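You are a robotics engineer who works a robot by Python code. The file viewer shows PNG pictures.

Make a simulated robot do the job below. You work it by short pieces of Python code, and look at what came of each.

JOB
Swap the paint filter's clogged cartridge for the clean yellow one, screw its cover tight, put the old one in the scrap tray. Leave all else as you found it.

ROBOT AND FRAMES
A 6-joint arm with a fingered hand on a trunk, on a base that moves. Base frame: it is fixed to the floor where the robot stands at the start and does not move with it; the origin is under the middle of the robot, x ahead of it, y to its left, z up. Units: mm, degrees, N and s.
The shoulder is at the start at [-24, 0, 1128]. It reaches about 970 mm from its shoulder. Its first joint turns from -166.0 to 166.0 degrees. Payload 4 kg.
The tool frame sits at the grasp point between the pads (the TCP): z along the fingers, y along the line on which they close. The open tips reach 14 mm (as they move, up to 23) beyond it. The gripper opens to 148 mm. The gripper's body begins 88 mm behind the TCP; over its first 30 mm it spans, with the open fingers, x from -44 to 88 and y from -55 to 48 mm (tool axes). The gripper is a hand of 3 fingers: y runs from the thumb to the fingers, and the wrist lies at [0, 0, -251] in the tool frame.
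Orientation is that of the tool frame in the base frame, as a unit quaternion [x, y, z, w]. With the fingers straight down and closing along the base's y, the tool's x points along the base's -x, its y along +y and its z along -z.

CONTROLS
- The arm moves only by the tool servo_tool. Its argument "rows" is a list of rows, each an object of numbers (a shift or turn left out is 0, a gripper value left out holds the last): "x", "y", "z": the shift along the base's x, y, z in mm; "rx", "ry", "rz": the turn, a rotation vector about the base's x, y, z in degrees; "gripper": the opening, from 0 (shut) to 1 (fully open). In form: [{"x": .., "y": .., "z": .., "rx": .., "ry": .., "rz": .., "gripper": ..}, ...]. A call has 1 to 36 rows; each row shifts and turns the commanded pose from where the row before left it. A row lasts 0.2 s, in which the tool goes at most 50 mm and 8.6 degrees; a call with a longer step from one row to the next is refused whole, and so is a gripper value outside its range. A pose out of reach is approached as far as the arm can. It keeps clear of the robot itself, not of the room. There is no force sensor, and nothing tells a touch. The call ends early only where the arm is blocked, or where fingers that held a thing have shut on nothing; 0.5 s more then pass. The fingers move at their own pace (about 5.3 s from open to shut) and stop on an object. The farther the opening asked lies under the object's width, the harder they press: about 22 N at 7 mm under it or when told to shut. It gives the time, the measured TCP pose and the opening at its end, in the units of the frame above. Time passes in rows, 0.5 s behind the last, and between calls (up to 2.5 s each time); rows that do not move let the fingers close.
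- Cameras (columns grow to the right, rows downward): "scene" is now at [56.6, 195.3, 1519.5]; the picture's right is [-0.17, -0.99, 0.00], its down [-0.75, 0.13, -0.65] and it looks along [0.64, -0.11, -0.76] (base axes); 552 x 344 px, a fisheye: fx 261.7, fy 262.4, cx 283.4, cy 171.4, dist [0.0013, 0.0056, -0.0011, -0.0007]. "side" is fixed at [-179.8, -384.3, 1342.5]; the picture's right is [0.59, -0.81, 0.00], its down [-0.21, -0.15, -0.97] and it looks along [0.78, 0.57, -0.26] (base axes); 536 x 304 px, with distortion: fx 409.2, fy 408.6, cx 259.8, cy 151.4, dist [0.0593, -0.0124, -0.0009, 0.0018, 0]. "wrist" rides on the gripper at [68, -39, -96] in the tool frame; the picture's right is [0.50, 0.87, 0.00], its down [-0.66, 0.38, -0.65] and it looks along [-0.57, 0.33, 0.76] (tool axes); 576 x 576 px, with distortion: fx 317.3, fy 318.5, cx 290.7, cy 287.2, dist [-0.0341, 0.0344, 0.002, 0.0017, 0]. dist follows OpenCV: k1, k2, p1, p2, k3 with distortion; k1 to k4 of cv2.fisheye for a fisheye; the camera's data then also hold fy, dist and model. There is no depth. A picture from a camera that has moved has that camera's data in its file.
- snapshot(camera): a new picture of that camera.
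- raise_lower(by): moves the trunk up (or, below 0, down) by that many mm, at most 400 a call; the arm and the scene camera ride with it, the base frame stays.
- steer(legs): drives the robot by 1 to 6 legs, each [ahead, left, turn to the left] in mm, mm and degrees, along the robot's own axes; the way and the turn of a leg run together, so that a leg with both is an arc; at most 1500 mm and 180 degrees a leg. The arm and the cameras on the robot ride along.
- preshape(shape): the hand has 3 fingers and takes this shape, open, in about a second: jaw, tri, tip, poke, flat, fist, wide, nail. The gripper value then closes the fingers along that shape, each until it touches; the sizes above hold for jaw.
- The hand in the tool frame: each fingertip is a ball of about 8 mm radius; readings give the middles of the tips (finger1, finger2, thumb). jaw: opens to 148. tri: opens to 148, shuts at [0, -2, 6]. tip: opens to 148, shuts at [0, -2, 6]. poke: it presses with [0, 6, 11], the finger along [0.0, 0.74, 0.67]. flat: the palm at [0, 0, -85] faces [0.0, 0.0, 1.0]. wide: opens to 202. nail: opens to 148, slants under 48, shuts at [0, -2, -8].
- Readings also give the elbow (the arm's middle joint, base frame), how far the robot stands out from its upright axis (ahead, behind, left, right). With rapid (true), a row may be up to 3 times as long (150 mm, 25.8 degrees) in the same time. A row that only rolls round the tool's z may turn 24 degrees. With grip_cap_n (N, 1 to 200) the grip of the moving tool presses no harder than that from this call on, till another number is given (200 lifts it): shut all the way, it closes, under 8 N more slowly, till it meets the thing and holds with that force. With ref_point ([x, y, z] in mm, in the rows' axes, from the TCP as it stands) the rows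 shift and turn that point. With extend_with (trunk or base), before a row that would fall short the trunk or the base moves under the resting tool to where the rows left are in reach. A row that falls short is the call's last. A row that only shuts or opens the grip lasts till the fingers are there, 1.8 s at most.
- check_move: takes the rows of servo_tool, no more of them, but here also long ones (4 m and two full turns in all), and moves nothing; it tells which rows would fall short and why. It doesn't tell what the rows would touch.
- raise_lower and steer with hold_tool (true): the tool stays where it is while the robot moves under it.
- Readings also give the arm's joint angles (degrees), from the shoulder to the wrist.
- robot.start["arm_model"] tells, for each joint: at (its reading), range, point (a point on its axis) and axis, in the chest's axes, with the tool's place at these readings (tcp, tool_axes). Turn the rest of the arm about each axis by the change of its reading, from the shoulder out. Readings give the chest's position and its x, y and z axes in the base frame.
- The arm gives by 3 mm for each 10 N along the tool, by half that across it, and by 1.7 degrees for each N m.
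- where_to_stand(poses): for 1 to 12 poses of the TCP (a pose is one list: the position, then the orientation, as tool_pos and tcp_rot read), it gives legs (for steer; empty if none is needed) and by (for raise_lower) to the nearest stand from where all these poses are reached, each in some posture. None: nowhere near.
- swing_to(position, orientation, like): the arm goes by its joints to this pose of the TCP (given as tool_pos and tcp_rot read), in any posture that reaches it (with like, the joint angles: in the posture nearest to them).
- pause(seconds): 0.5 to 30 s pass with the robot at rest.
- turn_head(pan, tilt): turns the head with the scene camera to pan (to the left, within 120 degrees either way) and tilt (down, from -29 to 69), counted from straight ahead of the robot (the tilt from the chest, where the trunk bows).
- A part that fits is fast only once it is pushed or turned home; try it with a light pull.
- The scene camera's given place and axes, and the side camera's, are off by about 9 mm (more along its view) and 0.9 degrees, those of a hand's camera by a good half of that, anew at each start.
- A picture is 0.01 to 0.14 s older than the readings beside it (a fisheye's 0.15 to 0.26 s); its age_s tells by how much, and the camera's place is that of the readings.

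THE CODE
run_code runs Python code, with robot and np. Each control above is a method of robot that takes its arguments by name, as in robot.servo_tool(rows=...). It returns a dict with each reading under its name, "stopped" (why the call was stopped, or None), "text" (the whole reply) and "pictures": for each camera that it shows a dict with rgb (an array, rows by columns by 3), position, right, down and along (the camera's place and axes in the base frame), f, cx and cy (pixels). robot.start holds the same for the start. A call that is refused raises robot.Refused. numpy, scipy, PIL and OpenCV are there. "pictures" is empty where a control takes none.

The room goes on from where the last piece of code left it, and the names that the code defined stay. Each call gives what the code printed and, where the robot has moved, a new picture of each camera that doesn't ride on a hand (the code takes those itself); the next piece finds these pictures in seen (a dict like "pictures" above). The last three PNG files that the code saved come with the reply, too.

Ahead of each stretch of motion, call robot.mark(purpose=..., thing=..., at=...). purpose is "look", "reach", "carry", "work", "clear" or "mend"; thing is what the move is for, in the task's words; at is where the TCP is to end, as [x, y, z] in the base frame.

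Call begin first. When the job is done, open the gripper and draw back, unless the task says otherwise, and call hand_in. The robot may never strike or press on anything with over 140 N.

Request:
begin()

```text
The code runs in /workdir/runs/start0.
clock: 0.0
tool_pos: [349.1, -204.1, 1225.3]
tcp_rot: [0.0, 1.0, 0.0, 0.0]
width: 147.9
shape: jaw
fingertips: [[70.8, 40.8, 5.9], [-71.0, 41.6, 5.3], [0.1, -81.5, 7.1]]
joint angles: [32.2, -0.3, 0.0, 93.3, 4.0, 80.6, -122.6]
elbow: [55.6, -18.4, 1495.7]
trunk travel left (down, up): [-277.0, 40.0]
robot x, y, heading: [-0.5, 0.3, -0.1]
stands out: [432.0, 276.0, 346.0, 295.0]
chest position: [-53.2, 0.4, 1131.9]
chest axes: [[0.9916, 0.0, -0.1297], [0.0, 1.0, 0.0], [0.1297, 0.0, 0.9916]]
head pan, tilt: [-9.9, 49.5]
at 0 s; pictures: scene, side
```

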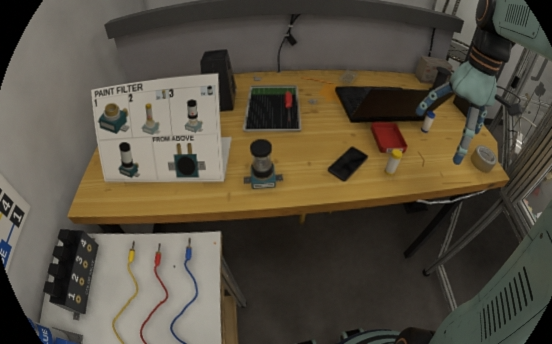

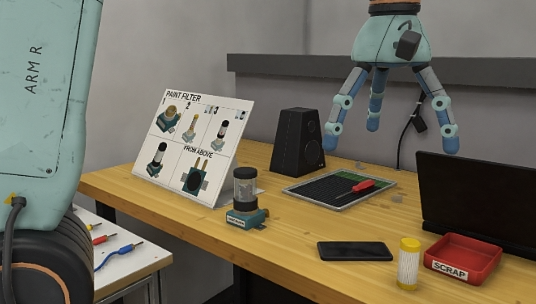

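```python
import cv2, json
from PIL import Image
print({k:v for k,v in robot.start.items() if k not in('pictures',)})
def save(pic,name,box=None,s=3):
    im=Image.fromarray(pic['rgb'] if isinstance(pic,dict) else pic)
    if box: im=im.crop(box)
    im=im.resize((int(im.width*s),int(im.height*s)),Image.BICUBIC); im.save(name)
P={}
for c in('scene','side','wrist'):
    r=robot.snapshot(camera=c); P[c]=r['pictures'][c]
    print({k:v for k,v in P[c].items() if k!='rgb'})
save(P['scene'],'a.png',s=3);save(P['side'],'b.png',s=3);save(P['wrist'],'c.png',s=2)
```

```text
{'stopped': None, 'text': 'clock: 0.0\ntool_pos: [349.1, -204.1, 1225.3]\ntcp_rot: [0.0, 1.0, 0.0, 0.0]\nwidth: 147.9\nshape: jaw\nfingertips: [[70.8, 40.8, 5.9], [-71.0, 41.6, 5.3], [0.1, -81.5, 7.1]]\njoint angles: [32.2, -0.3, 0.0, 93.3, 4.0, 80.6, -122.6]\nelbow: [55.6, -18.4, 1495.7]\ntrunk travel left (down, up): [-277.0, 40.0]\nrobot x, y, heading: [-0.5, 0.3, -0.1]\nstands out: [432.0, 276.0, 346.0, 295.0]\nchest position: [-53.2, 0.4, 1131.9]\nchest axes: [[0.9916, 0.0, -0.1297], [0.0, 1.0, 0.0], [0.1297, 0.0, 0.9916]]\nhead pan, tilt: [-9.9, 49.5]', 'clock': 0.0, 'tool_pos': [349.1, -204.1, 1225.3], 'tcp_rot': [0.0, 1.0, 0.0, 0.0], 'width': 147.9, 'shape': 'jaw', 'fingertips': [[70.8, 40.8, 5.9], [-71.0, 41.6, 5.3], [0.1, -81.5, 7.1]], 'joint angles': [32.2, -0.3, 0.0, 93.3, 4.0, 80.6, -122.6], 'elbow': [55.6, -18.4, 1495.7], 'trunk travel left (down, up)': [-277.0, 40.0], 'robot x, y, heading': [-0.5, 0.3, -0.1], 'stands out': [432.0, 276.0, 346.0, 295.0], 'chest position': [-53.2, 0.4, 1131.9], 'chest axes': [[0.9916, 0.0, -0.1297], [0.0, 1.0, 0.0], [0.1297, 0.0, 0.9916]], 'head pan, tilt': [-9.9, 49.5], 'arm_model': {'at': [32.16, -0.26, 0.0, 93.35, 4.01, 80.62, -122.6], 'range': [[-164.0, 164.0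], [-84.0, 118.0], [0.0, 0.0], [2.0, 147.0], [-164.0, 164.0], [-115.0, 115.0], [-172.0, 172.0]], 'point': [[30.0, 0.0, -167.5], [30.0, 0.0, 0.0], [29.6, 0.3, 112.3], [60.7, -19.3, 374.6], [155.9, -79.2, 406.6], [354.6, -204.1, 393.9], [363.7, -204.1, 324.5]], 'axis': [[0.0, 0.0, -1.0], [0.5323, 0.8465, 0.0], [0.0, 0.0, 0.0], [0.5323, 0.8465, 0.0], [0.8453, -0.5316, -0.0538], [0.5342, 0.8425, 0.0699], [0.1298, 0.0, -0.9915]], 'slides': [False, False, False, False, False, False, False], 'tcp': [387.1, -204.1, 145.4], 'tool_axes': [[-0.9915, 0.0, -0.1298], [0.0, 1.0, 0.0], [0.1298, 0.0, -0.9915]]}}
{'position': array([  56.6,  195.3, 1519.5]), 'right': array([-0.1716, -0.9852,  0.    ]), 'down': array([-0.7496,  0.1306, -0.6489]), 'along': array([ 0.6393, -0.1114, -0.7608]), 'f': 261.7, 'cx': 283.4, 'cy': 171.4, 'fy': 262.4, 'dist': array([ 0.0013,  0.0056, -0.0011, -0.0007]), 'model': 'fisheye', 'age_s': 0.23}
{'position': array([-179.8, -384.3, 1342.5]), 'right': array([ 0.5876, -0.8091,  0.    ]), 'down': array([-0.2076, -0.1507, -0.9665]), 'along': array([ 0.7821,  0.568 , -0.2565]), 'f': 409.2, 'cx': 259.8, 'cy': 151.4, 'fy': 408.6, 'dist': array([ 0.0593, -0.0124, -0.0009,  0.0018,  0.    ]), 'model': 'radial', 'age_s': 0.045}
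{'position': array([ 281.2, -243. , 1320.7]), 'right': array([-4.995e-01,  8.663e-01, -2.000e-04]), 'down': array([0.6563, 0.3786, 0.6527]), 'along': array([ 0.5655,  0.3258, -0.7577]), 'f': 317.3, 'cx': 290.7, 'cy': 287.2, 'fy': 318.5, 'dist': array([-0.0341,  0.0344,  0.002 ,  0.0017,  0.    ]), 'model': 'radial', 'age_s': 0.028}
at 0 s; pictures: a.png, b.png, c.png
```

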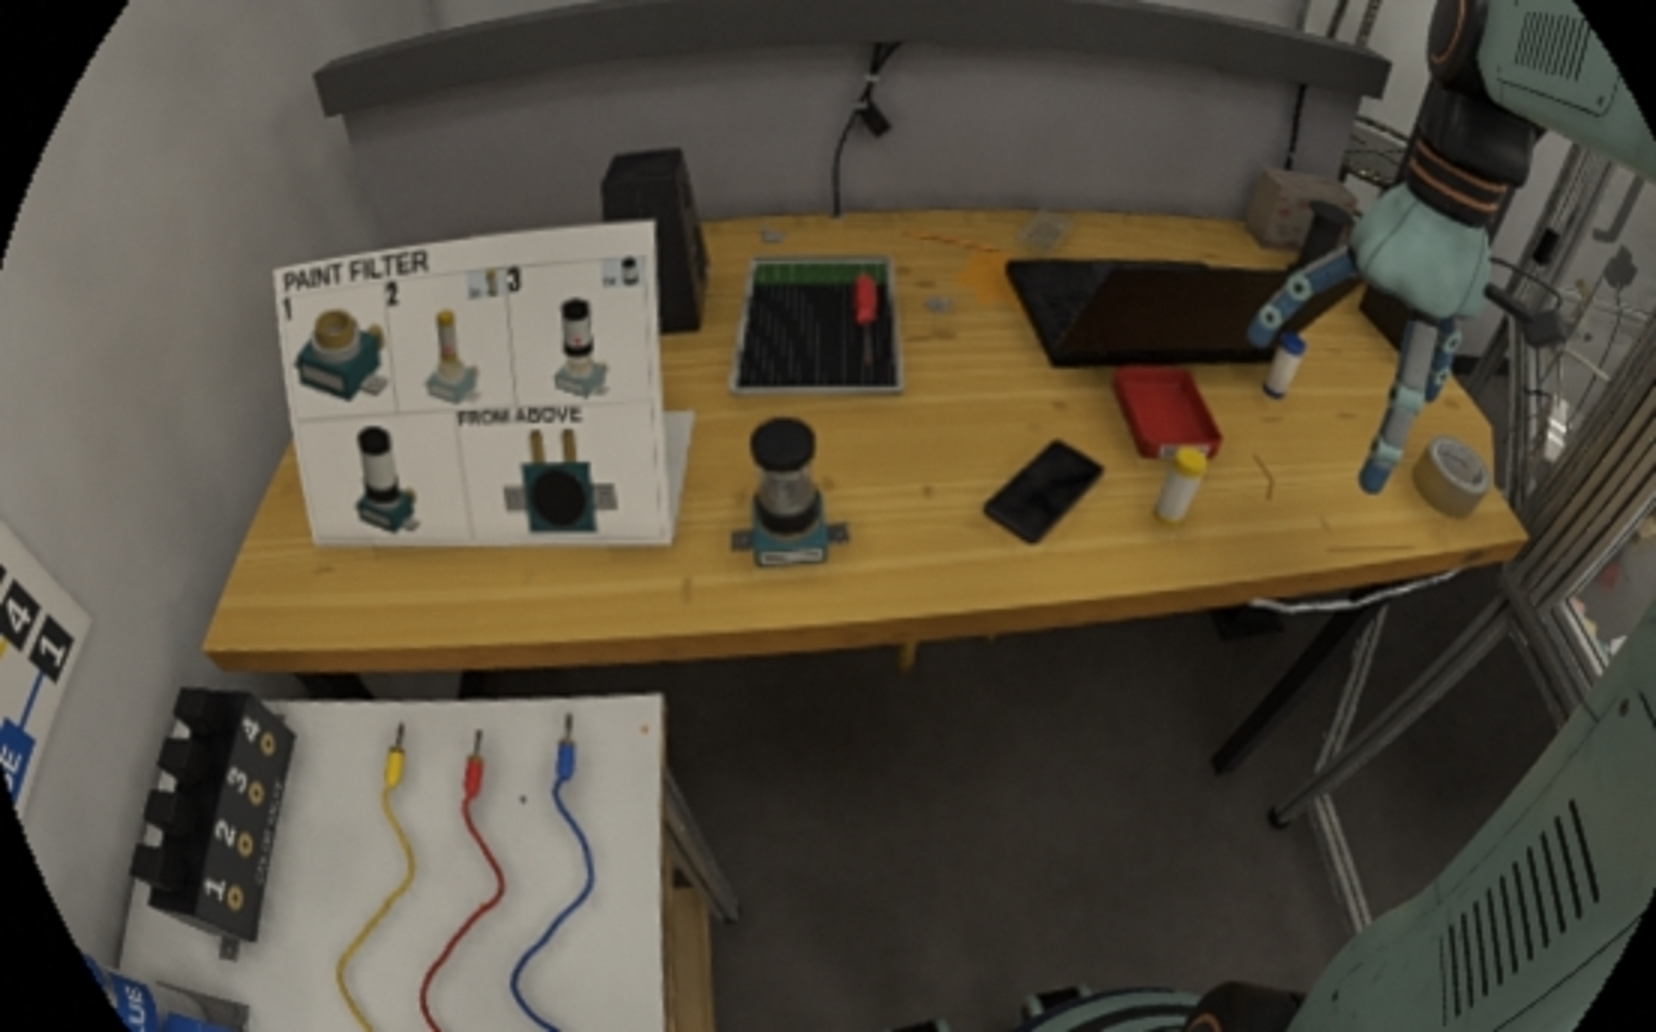

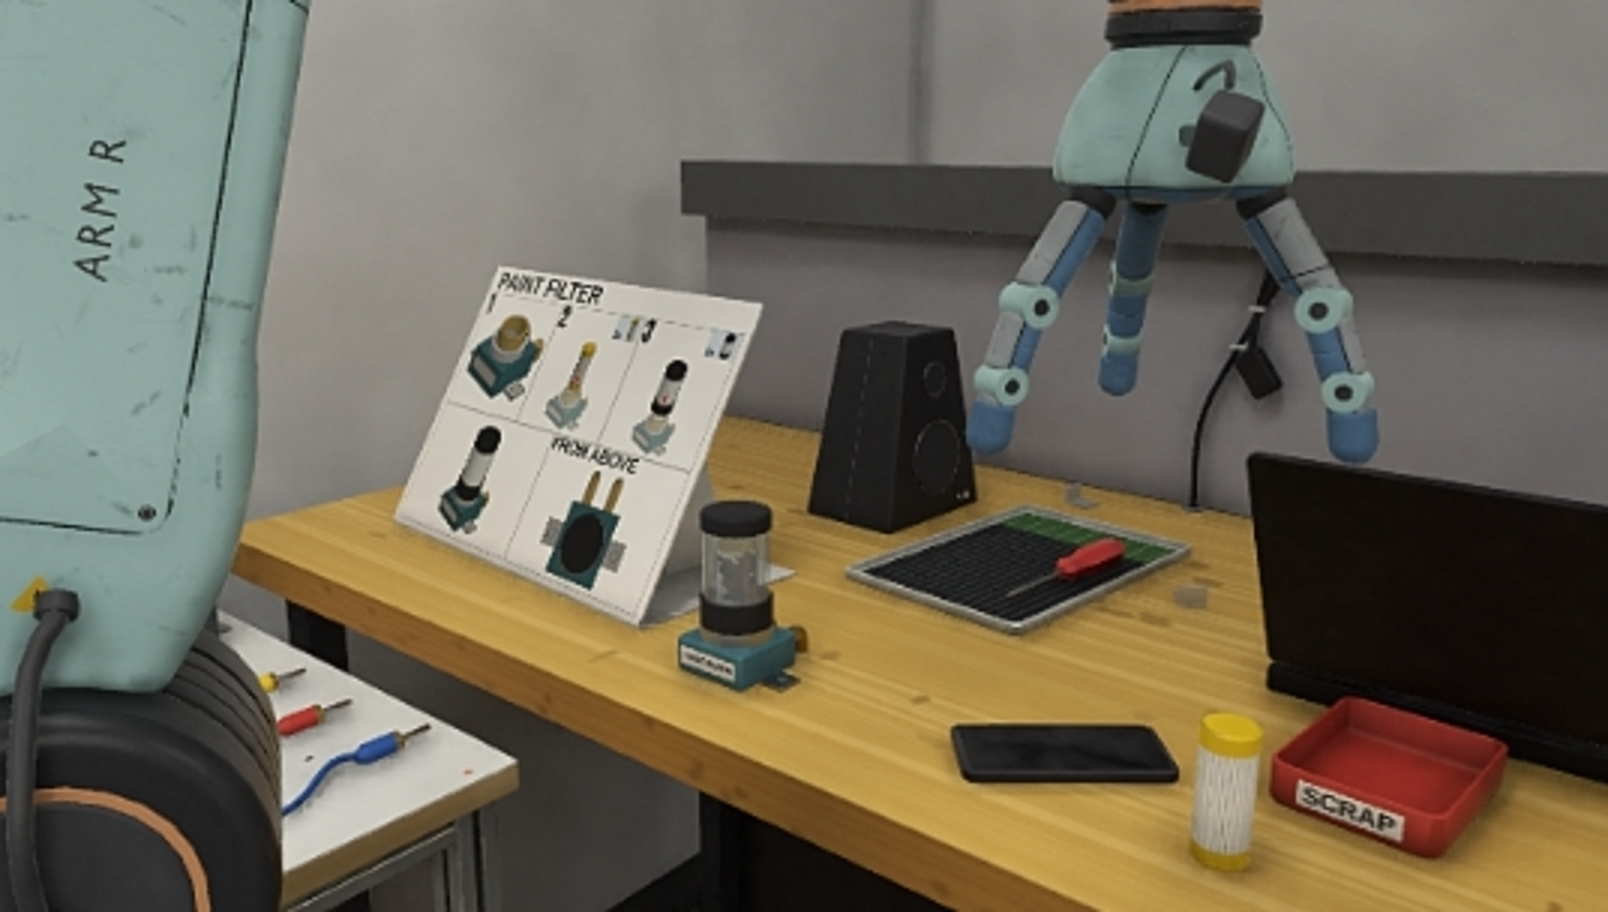

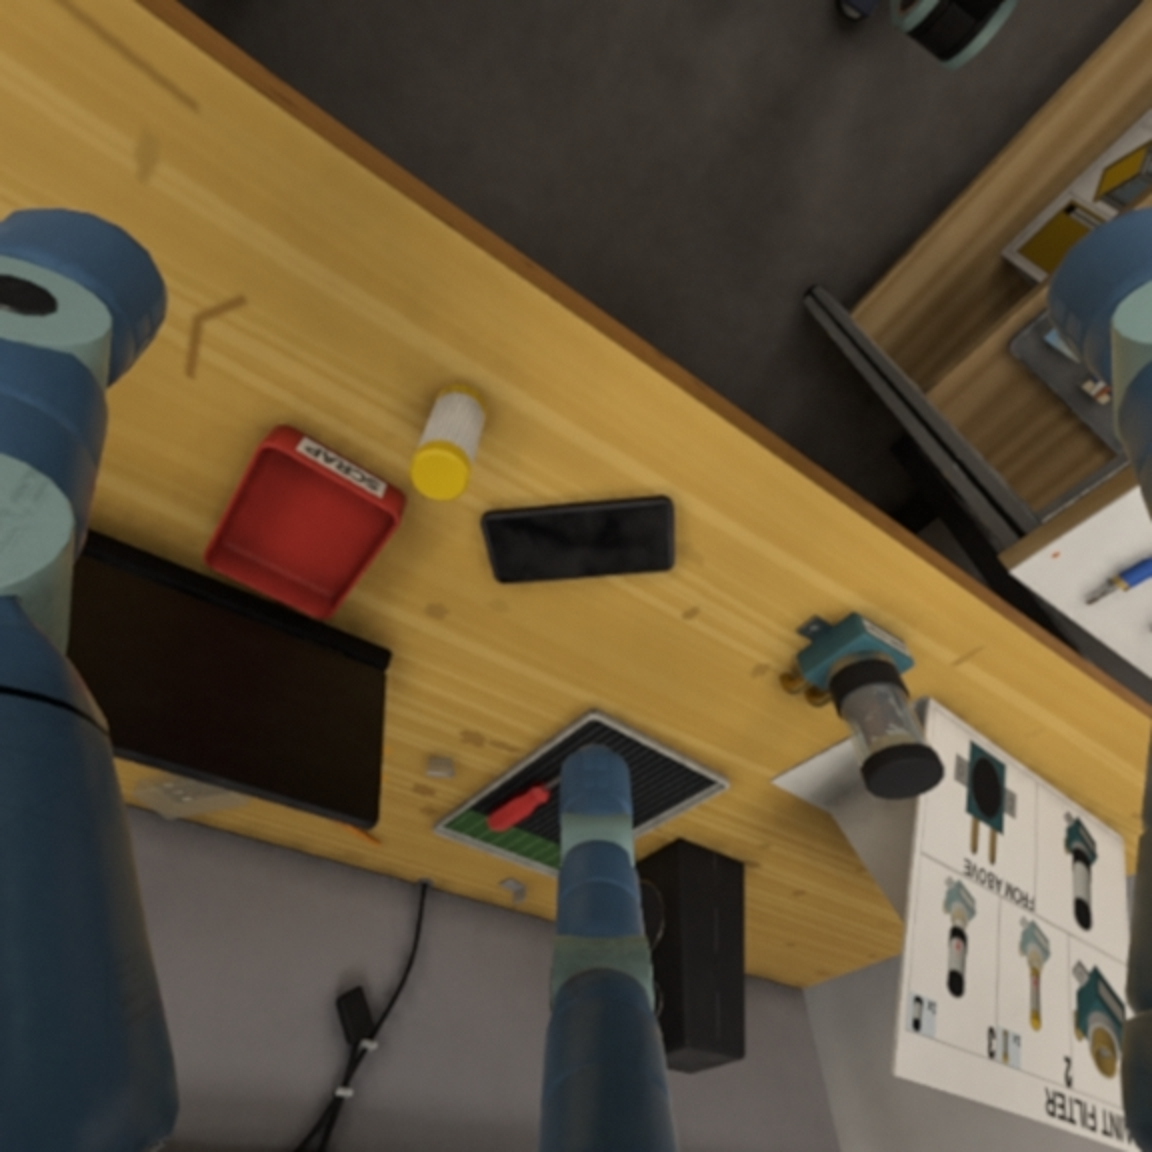

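```python
def crop(pic,box,s,name=None,grid=10):
    rgb=pic['rgb'] if isinstance(pic,dict) else pic
    x0,y0,x1,y1=box
    im=np.array(Image.fromarray(rgb).crop(box).resize((int((x1-x0)*s),int((y1-y0)*s)),Image.BICUBIC))
    im=np.ascontiguousarray(im)
    if grid:
        for x in range((x0+grid-1)//grid*grid,x1,grid):
            X=int((x-x0+.5)*s); cv2.line(im,(X,0),(X,8),(0,255,0),1); cv2.putText(im,str(x),(X-12,20),0,.4,(0,255,0),1)
        for y in range((y0+grid-1)//grid*grid,y1,grid):
            Y=int((y-y0+.5)*s); cv2.line(im,(0,Y),(8,Y),(0,255,0),1); cv2.putText(im,str(y),(10,Y+4),0,.4,(0,255,0),1)
    if name: Image.fromarray(im).save(name)
    return im
def avg(cam,n=6):
    ps=[robot.snapshot(camera=cam)['pictures'][cam] for i in range(n)]
    p=dict(ps[-1]); p['rgb']=np.mean([q['rgb'] for q in ps],0).round().astype(np.uint8); return p
for c in P: P[c]=avg(c,4)
crop(P['side'],(215,155,285,240),12,'a.png');
crop(P['wrist'],(380,295,490,410),9,'b.png');
crop(P['scene'],(85,65,235,190),9,'c.png');
```

```text
at 0 s; pictures: a.png, b.png, c.png
```

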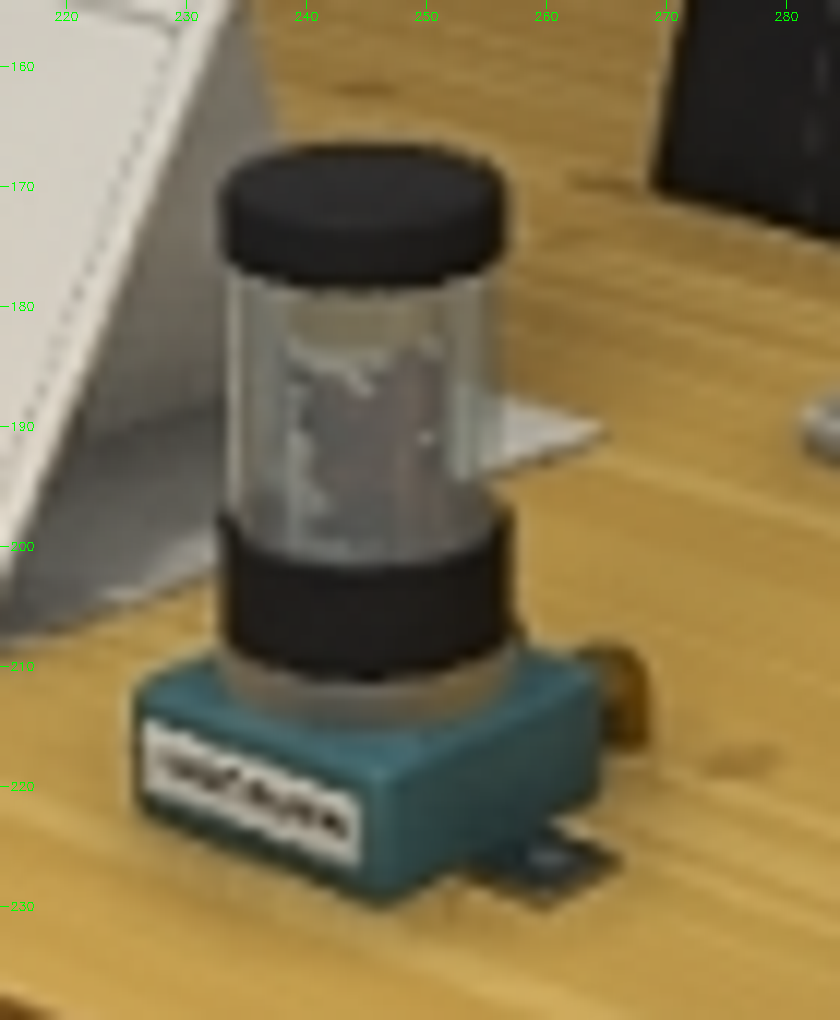

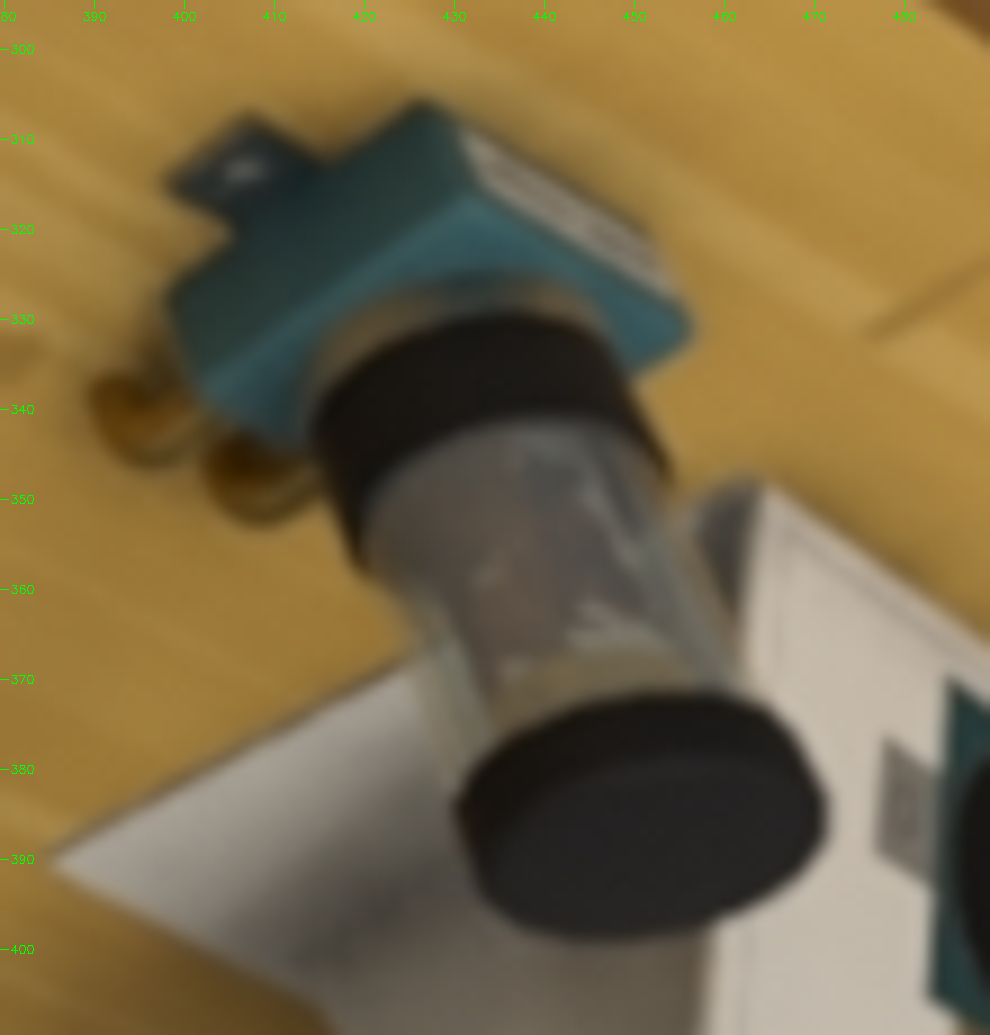

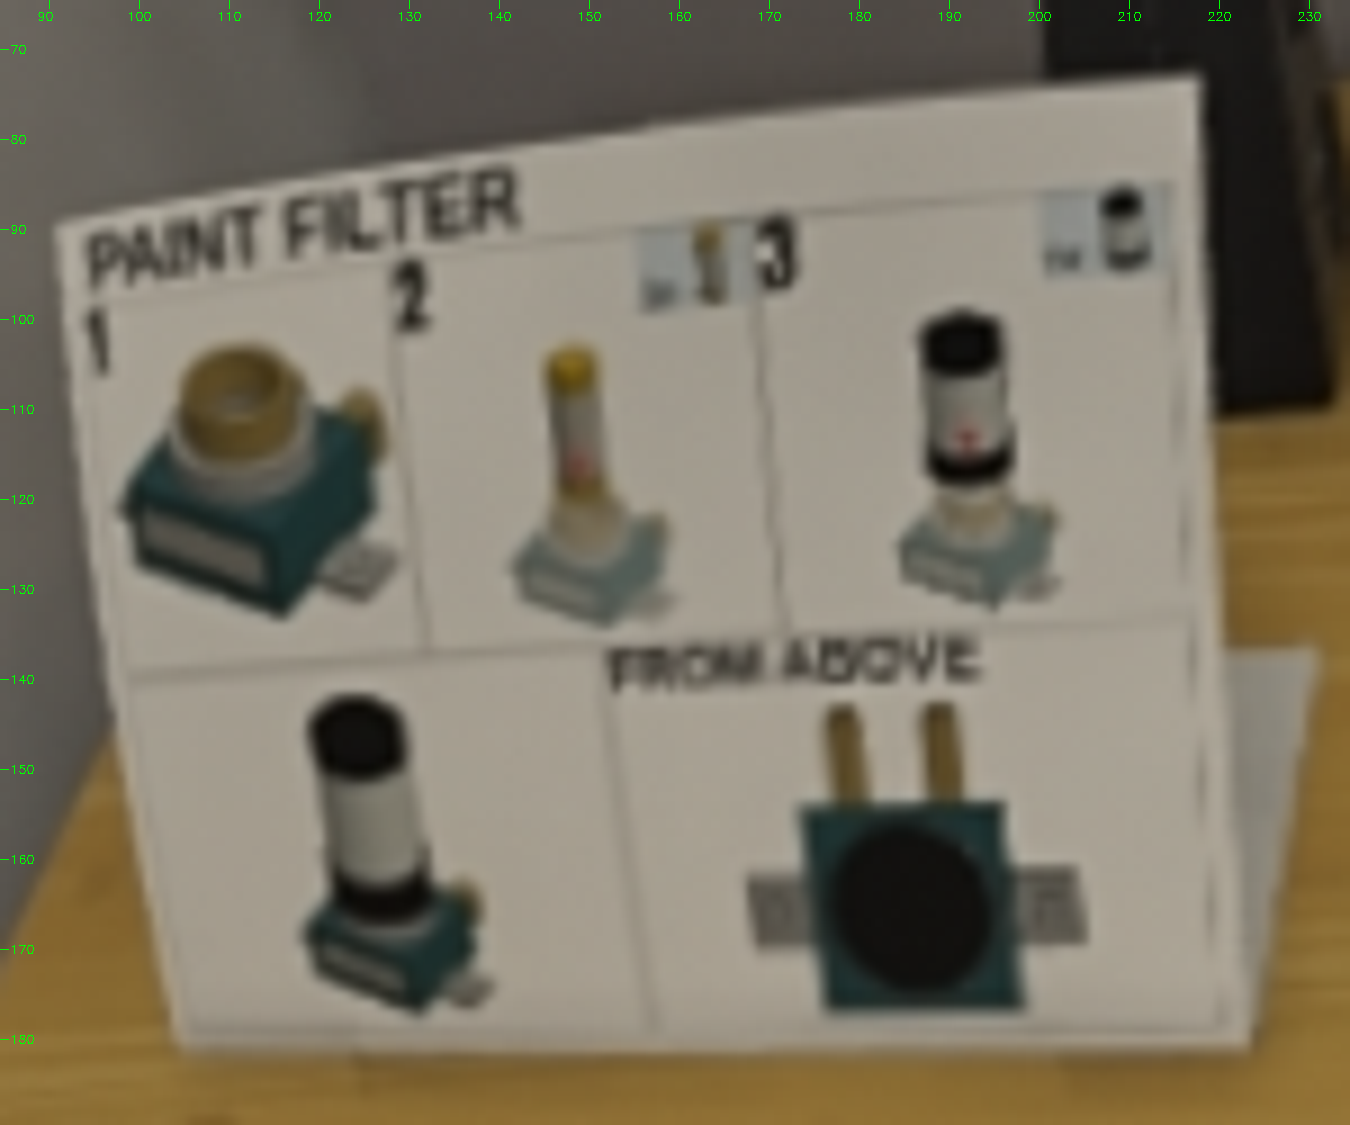

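```python
crop(P['side'],(305,220,515,300),7,'a.png');
crop(P['wrist'],(95,180,345,320),6,'b.png');
crop(P['scene'],(235,105,425,200),8,'c.png');
```

```text
at 0 s; pictures: a.png, b.png, c.png
```

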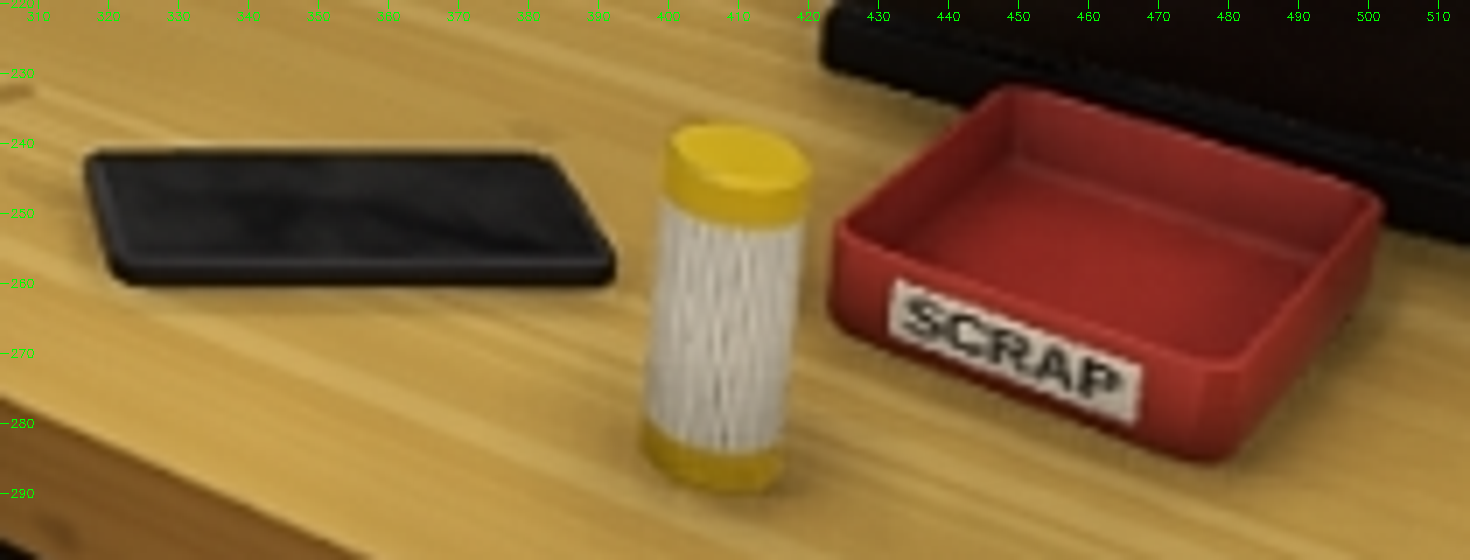

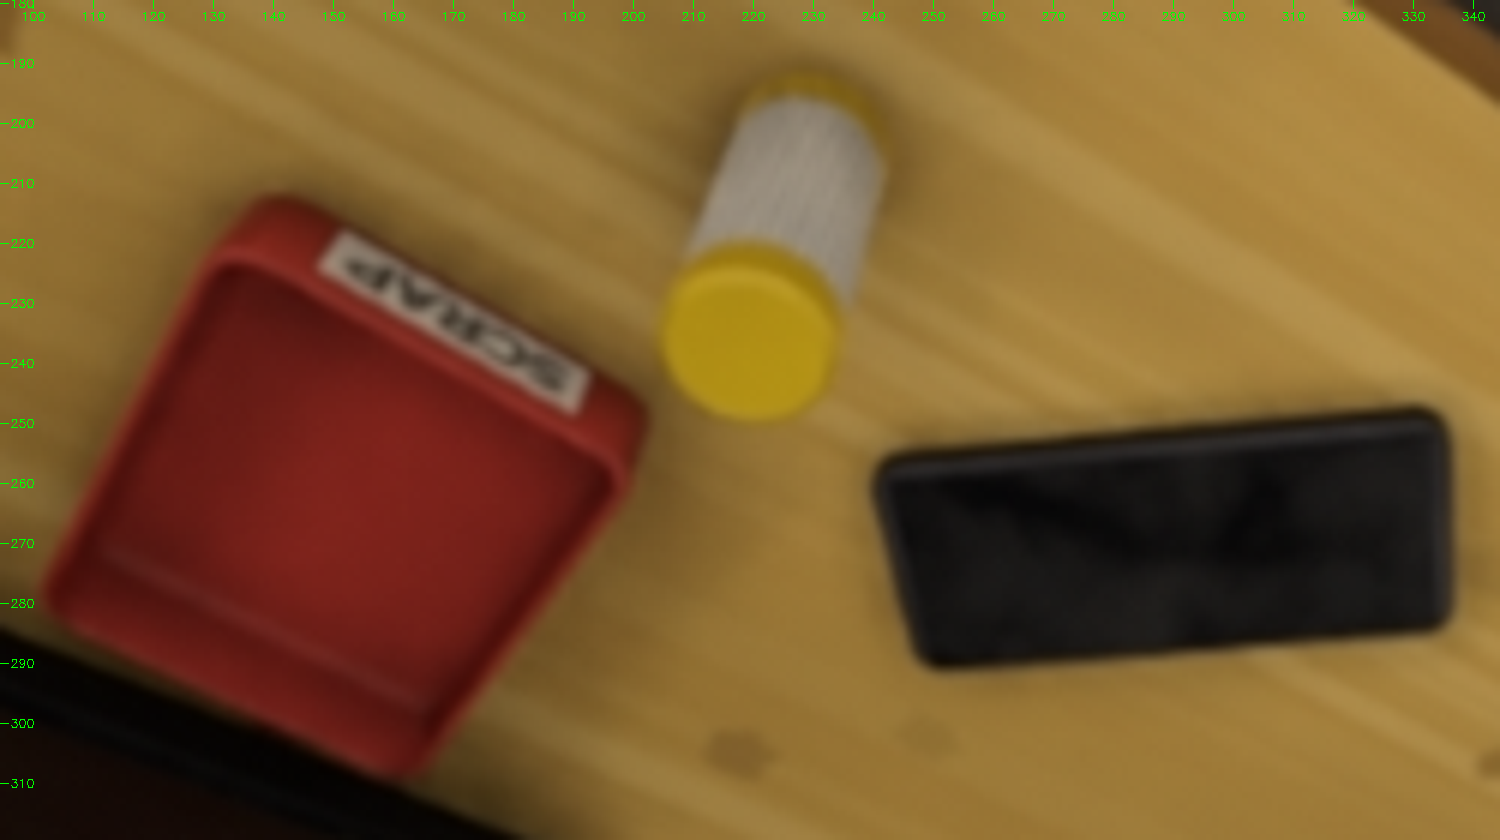

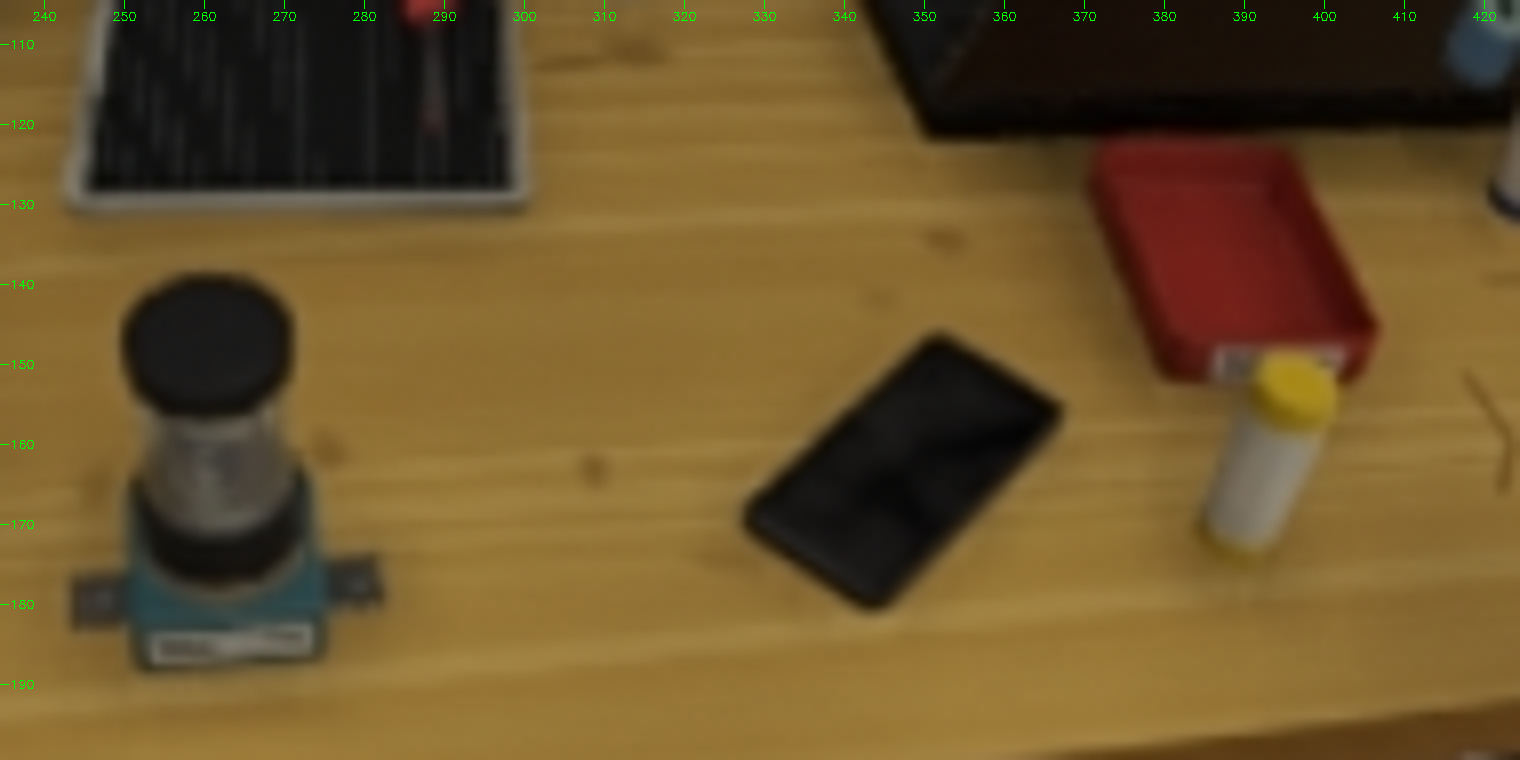

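```python
from scipy.spatial.transform import Rotation as Rot
from scipy.optimize import least_squares
np.set_printoptions(precision=2,suppress=True,linewidth=160)
def Kof(p): return np.array([[p['f'],0,p['cx']],[0,p.get('fy',p['f']),p['cy']],[0,0,1.]])
def Rof(p):
    R=np.array([p['right'],p['down'],p['along']],float).T
    u,s,v=np.linalg.svd(R); return u@v
def proj(p,X):
    X=np.atleast_2d(np.array(X,float)); c=(X-p['position'])@Rof(p)
    d=np.array(p['dist'],float)
    if p.get('model')=='fisheye':
        r=np.hypot(c[:,0],c[:,1]); th=np.arctan2(r,c[:,2])
        td=th*(1+d[0]*th**2+d[1]*th**4+d[2]*th**6+d[3]*th**8)
        x=c[:,0]/r*td;y=c[:,1]/r*td
    else:
        a=c[:,0]/c[:,2];b=c[:,1]/c[:,2];r2=a*a+b*b
        k=1+d[0]*r2+d[1]*r2**2+d[4]*r2**3
        x=a*k+2*d[2]*a*b+d[3]*(r2+2*a*a);y=b*k+d[2]*(r2+2*b*b)+2*d[3]*a*b
    return np.stack([p['f']*x+p['cx'],p['fy']*y+p['cy']],1)
def ray(p,uv):
    uv=np.array(uv,float).reshape(-1,1,2)
    if p.get('model')=='fisheye': n=cv2.fisheye.undistortPoints(uv,Kof(p),np.array(p['dist'],float))
    else: n=cv2.undistortPoints(uv,Kof(p),np.array(p['dist'],float))
    n=n.reshape(-1,2); d=np.c_[n,np.ones(len(n))]@Rof(p).T
    return (d/np.linalg.norm(d,axis=1)[:,None]).squeeze()
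def tri(obs):
    A=np.zeros((3,3));b=np.zeros(3)
    for p,uv in obs:
        d=ray(p,uv);M=np.eye(3)-np.outer(d,d);A+=M;b+=M@p['position']
    X=np.linalg.solve(A,b)
    return X,[ (proj(p,X)[0]-uv).round(1).tolist() for p,uv in obs]
def onz(p,uv,z):
    d=ray(p,uv);
    if d.ndim==1: return p['position']+d*(z-p['position'][2])/d[2]
    return p['position']+d*((z-p['position'][2])/d[:,2])[:,None]
pts={'cover':dict(side=(244.9,170.5),wrist=(452.3,388.7),scene=(260.5,146.4)),
'yel':dict(side=(410.1,241.8),wrist=(219.3,237),scene=(396.9,152.6)),
'bolt':dict(side=(260.1,226.2),wrist=(406.5,313.5),scene=(279.1,177.4)),
'knot':dict(side=(306.2,232.5),wrist=(344.7,305.7),scene=(308.6,163.25)),
'knot2':dict(wrist=(217.5,305.3),scene=(352.6,134.5)),
'knot3':dict(wrist=(248.5,302),scene=(344.3,141.7),side=(380,237.8)),
'cardTR':dict(wrist=(447.5,537),scene=(217.7,72.7),side=(254,101)),
'cardBR':dict(wrist=(464.7,348),scene=(223.5,181.2),side=(213,208.3)),
'cardfoot':dict(wrist=(384.5,390.3),scene=(231.5,136.5),side=(265.3,190.2)),
}
for k,v in pts.items(): print(k,*tri([(P[c],uv) for c,uv in v.items()]))
# fingertips
r=robot.start
R=Rot.from_quat(r['tcp_rot']).as_matrix()
ft=np.array(r['fingertips'])@R.T+r['tool_pos']
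for c in P: print(c,proj(P[c],ft))
```

```text
cover [ 526.46  171.69 1062.56] [[-0.3, -1.6], [-2.1, -0.3], [-0.1, 1.4]]
yel [ 491.02 -215.57 1012.54] [[1.1, -0.1], [0.5, 3.6], [0.4, 1.4]]
bolt [523.36 126.12 934.94] [[-0.2, -0.7], [-1.2, 0.9], [0.1, 1.1]]
knot [566.8   28.1  929.16] [[0.3, -0.2], [-0.4, 1.6], [0.1, 1.2]]
knot2 [ 681.76 -161.27  922.01] [[-0.4, 1.2], [0.1, 0.6]]
knot3 [ 643.49 -115.48  927.17] [[1.2, 2.3], [0.2, 1.0], [1.6, 0.2]]
cardTR [ 683.16  260.84 1199.41] [[-1.5, -1.8], [-0.3, 1.3], [0.1, -2.0]]
cardBR [536.22 285.99 936.32] [[-1.9, 0.3], [0.3, 0.9], [-0.9, -0.9]]
cardfoot [729.57 256.68 933.04] [[-0.6, 0.1], [-0.1, 0.6], [-0.0, -0.6]]
scene [[455.11 161.43]
 [418.93 112.92]
 [474.57 132.28]]
side [[331.76 143.91]
 [373.53 125.43]
 [450.92 147.61]]
wrist [[510.85 169.19]
 [291.42 385.44]
 [ 73.8  168.85]]
at 0 s; pictures: none, as the robot has not moved
```

```python
def corr(p,e):
    q=dict(p);R=Rof(p)
    q['position']=p['position']+R@e[:3]
    R2=R@Rot.from_rotvec(np.radians(e[3:6])).as_matrix()
    q['right'],q['down'],q['along']=R2.T
    return q
pts['laptopTL']=dict(side=(416.3,151),wrist=(188,413))
pts['trayC']=dict(side=(338.5,210.5),wrist=(297.5,355),scene=(301,130.5))
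names=list(pts)
known=[('side',ft[0],(329.2,143.5)),('side',ft[1],(371.8,124.8)),('side',ft[2],(450.5,146.2)),('scene',ft[0],(456.7,160.0)),('scene',ft[1],(419.4,111.2))]
cams=['scene','side','wrist']
def res(x):
    E={c:x[6*i:6*i+6] for i,c in enumerate(cams)};X=x[19:].reshape(-1,3);zt=x[18]
    Q={c:corr(P[c],E[c]) for c in cams};r=[]
    for c in cams:
        s=.55 if c=='wrist' else 1
        r+=list(E[c]/(s*np.array([4.5,4.5,7,.52,.52,.52])))
    for n,Xi in zip(names,X):
        for c,uv in pts[n].items(): r+=list((proj(Q[c],Xi)[0]-uv)/.5)
        if n.startswith('knot'): r.append((Xi[2]-zt)/.3)
    for c,Xk,uv in known: r+=list((proj(Q[c],Xk)[0]-uv)/1.2)
    return np.array(r)
x0=np.r_[np.zeros(18),930,np.concatenate([tri([(P[c],uv) for c,uv in pts[n].items()])[0] for n in names])]
s=least_squares(res,x0,loss='soft_l1');print(s.cost,s.x[:18].reshape(3,6),s.x[18])
E={c:s.x[6*i:6*i+6] for i,c in enumerate(cams)}
for n,X in zip(names,s.x[19:].reshape(-1,3)):print(n,X)
Q={c:corr(P[c],E[c]) for c in cams}
zt=s.x[18]
print('edge',onz(Q['wrist'],[(85,0),(340,193),(570,358)],zt))
print('phone',onz(Q['wrist'],[(240,256),(335,248),(336,284),(248,291)],zt+8))
print('tray rim',onz(Q['wrist'],[(130,219),(201,257),(162,310),(101,281)],zt+28),onz(Q['side'],[(480,273),(422,251),(449,231),(503,248)],zt+28))
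print(robot.check_move(rows=[dict(x=177,y=376,z=-95,rz=-116),dict(rz=-116),dict(z=-75),dict(rz=165),dict(rz=163)])['text'])
```

```text
13.272481774805259 [[-1.84  2.01  7.71 -0.06  0.46  0.13]
 [ 1.6   1.66  1.6   0.17  0.06  0.25]
 [-0.98  1.61 10.57 -0.    0.06 -0.05]] 930.0363239331311
cover [ 526.04  167.58 1062.26]
yel [ 489.73 -215.04 1012.58]
bolt [522.72 122.44 936.03]
knot [565.15  25.28 930.06]
knot2 [ 671.1  -160.7   930.01]
knot3 [ 638.39 -117.4   930.03]
cardTR [ 680.43  254.73 1197.25]
cardBR [535.14 280.17 937.96]
cardfoot [724.03 249.26 935.93]
laptopTL [ 653.55 -168.11 1129.83]
trayC [707.93  16.83 938.72]
edge [[ 373.94 -403.88  930.04]
 [ 406.5   -99.09  930.04]
 [ 457.27  493.3   930.04]]
phone [[ 554.26 -170.81  938.04]
 [ 474.41  -60.04  938.04]
 [ 528.11  -20.25  938.04]
 [ 609.53 -132.23  938.04]]
tray rim [[ 557.38 -318.4   958.04]
 [ 568.41 -220.38  958.04]
 [ 697.28 -239.54  958.04]
 [ 682.89 -334.04  958.04]] [[ 555.05 -314.83  958.04]
 [ 575.97 -215.94  958.04]
 [ 697.32 -236.92  958.04]
 [ 678.99 -334.25  958.04]]
every row is in reach
fingertips at the last pose, as now bent (base frame): [[493.0, 97.0, 1050.0], [478.0, 238.0, 1050.0], [608.0, 180.0, 1050.0]]
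at 0 s; pictures: scene, side
```

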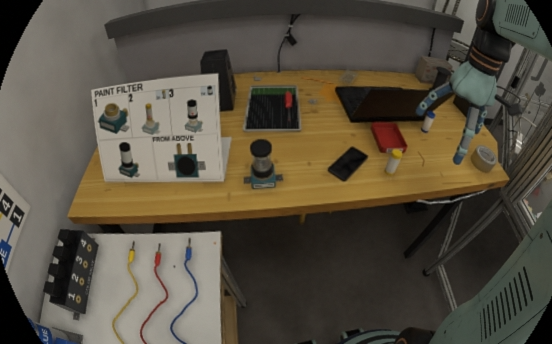

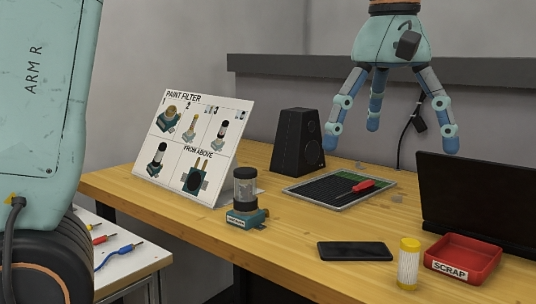

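```python
AM=robot.start['arm_model']
def fk(q,r):
    T=np.array(AM['tcp']);A=np.array(AM['tool_axes']).T
    for i in range(6,-1,-1):
        ax=np.array(AM['axis'][i])
        if not ax.any(): continue
        Rr=Rot.from_rotvec(ax/np.linalg.norm(ax)*np.radians(q[i]-AM['at'][i])).as_matrix()
        T=Rr@(T-AM['point'][i])+AM['point'][i];A=Rr@A
    C=np.array(r['chest axes']).T
    return C@T+r['chest position'],C@A
R0=Rot.from_quat([0,1,0,0])
cmd=dict(p=np.array(robot.start['tool_pos']),yaw=0.)
last=robot.start
def state(r):
    R=Rot.from_quat(r['tcp_rot']); d=(R*(Rot.from_euler('z',cmd['yaw'],degrees=True)*R0).inv()).as_rotvec(degrees=True)
    print('t',r['clock'],'stopped',r['stopped'],'pos',r['tool_pos'],'err',np.array(r['tool_pos'])-cmd['p'],'yaw',round(cmd['yaw'],1),'roterr',d,'w',r['width'],'\n   tips',r['fingertips'],'q',r['joint angles'])
def send(rows,**kw):
    global last
    r=robot.servo_tool(rows=rows,**kw)
    for w in rows:
        cmd['p']=cmd['p']+[w.get('x',0),w.get('y',0),w.get('z',0)];cmd['yaw']+=w.get('rz',0)
    last=r;state(r);return r
def prof(n,ramp=2):
    v=np.array([min(1,(i+1)/(ramp+1),(n-i)/(ramp+1)) for i in range(n)]);return v/v.sum()
def plan(p,yaw=None,via=(),grip=None,vmax=35,wmax=8.4,ramp=2):
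    C=np.array([cmd['p'],*via,p],float)
    t=np.linspace(0,1,400)[:,None];B=[c[None]*np.ones_like(t) for c in C]
    while len(B)>1:B=[a*(1-t)+b*t for a,b in zip(B,B[1:])]
    B=B[0];L=np.r_[0,np.cumsum(np.linalg.norm(np.diff(B,axis=0),axis=1))]
    dy=0 if yaw is None else yaw-cmd['yaw']
    n=1
    while prof(n,ramp).max()*L[-1]>vmax or prof(n,ramp).max()*abs(dy)>wmax:n+=1
    v=prof(n,ramp);S=np.r_[0,np.cumsum(v)]*L[-1]
    W=np.stack([np.interp(S,L,B[:,k]) for k in range(3)],1);D=np.diff(W,axis=0)
    rows=[dict(x=float(d[0]),y=float(d[1]),z=float(d[2]),rz=float(dy*f)) for d,f in zip(D,v)]
    if grip is not None: rows[0]['gripper']=grip/148
    return rows
def go(p,yaw=None,via=(),grip=None,vmax=35,wmax=8.4,ramp=2,**kw):
    return send(plan(p,yaw,via,grip,vmax,wmax,ramp),**kw)
def ik(p,yaw,q0,r):
    Rt=(Rot.from_euler('z',yaw,degrees=True)*R0)
    def f(q):
        T,A=fk(q,r);return np.r_[T-p,(Rot.from_matrix(A)*Rt.inv()).as_rotvec(degrees=True)*5,q[2]]
    return least_squares(f,q0).x
print(ik([526,169,1052],-230,[-17,10,0,90,0,80,150],last))
robot.mark(purpose='reach',thing="paint filter's cover",at=[526,169,1058])
r=go([526,169,1115],-230,via=[[500,130,1215]],grip=90,ramp=1)
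W1=avg('wrist',4);S1=avg('side',3);C1=avg('scene',3);r1=r
save(W1,'a.png',s=2)
```

```text
[-17.9   27.75   0.    80.02  -2.52  65.17 158.81]
t 6.3 stopped None pos [525.5, 168.1, 1115.0] err [-0.5 -0.9 -0. ] yaw -230.0 roterr [-0.01  0.26 -0.16] w 89.9 
   tips [[45.9, 27.0, 5.3], [-46.3, 27.5, 6.6], [0.8, -52.7, 5.9]] q [-18.2, 25.4, 0.0, 73.2, -2.3, 74.4, 158.8]
at 6 s; pictures: scene, side, a.png
```

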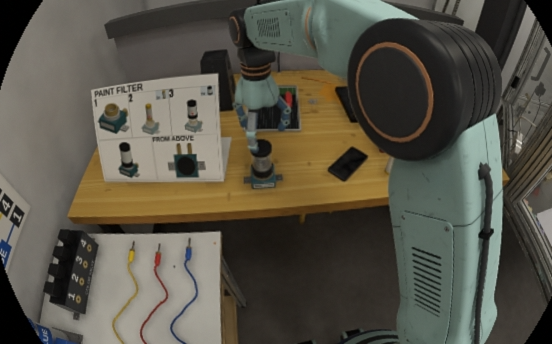

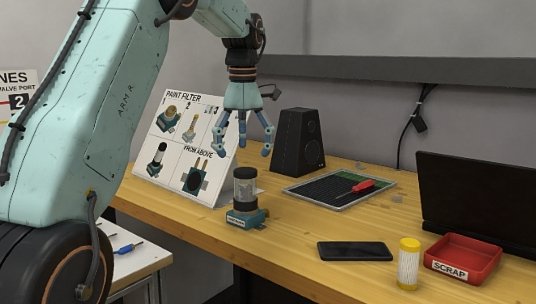

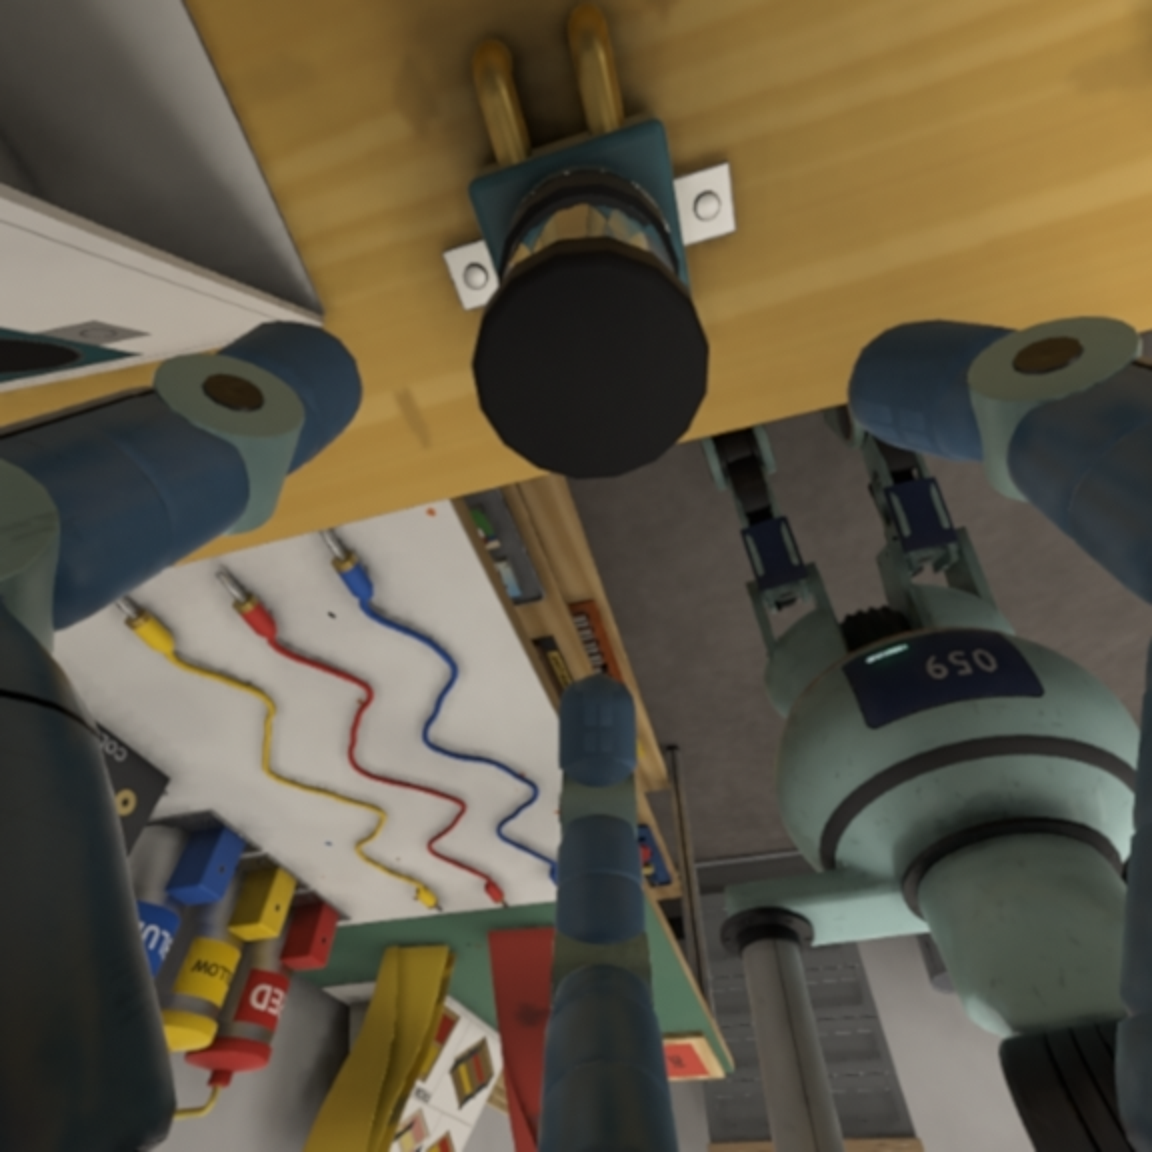

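```python
crop(W1,(210,0,390,250),5,'a.png');crop(S1,(200,110,290,240),9,'b.png');crop(C1,(225,95,305,195),11,'c.png');
print(C1['position'],C1['along'])
```

```text
[  56.5  195.4 1519.5] [ 0.64 -0.11 -0.76]
at 6 s; pictures: a.png, b.png, c.png
```

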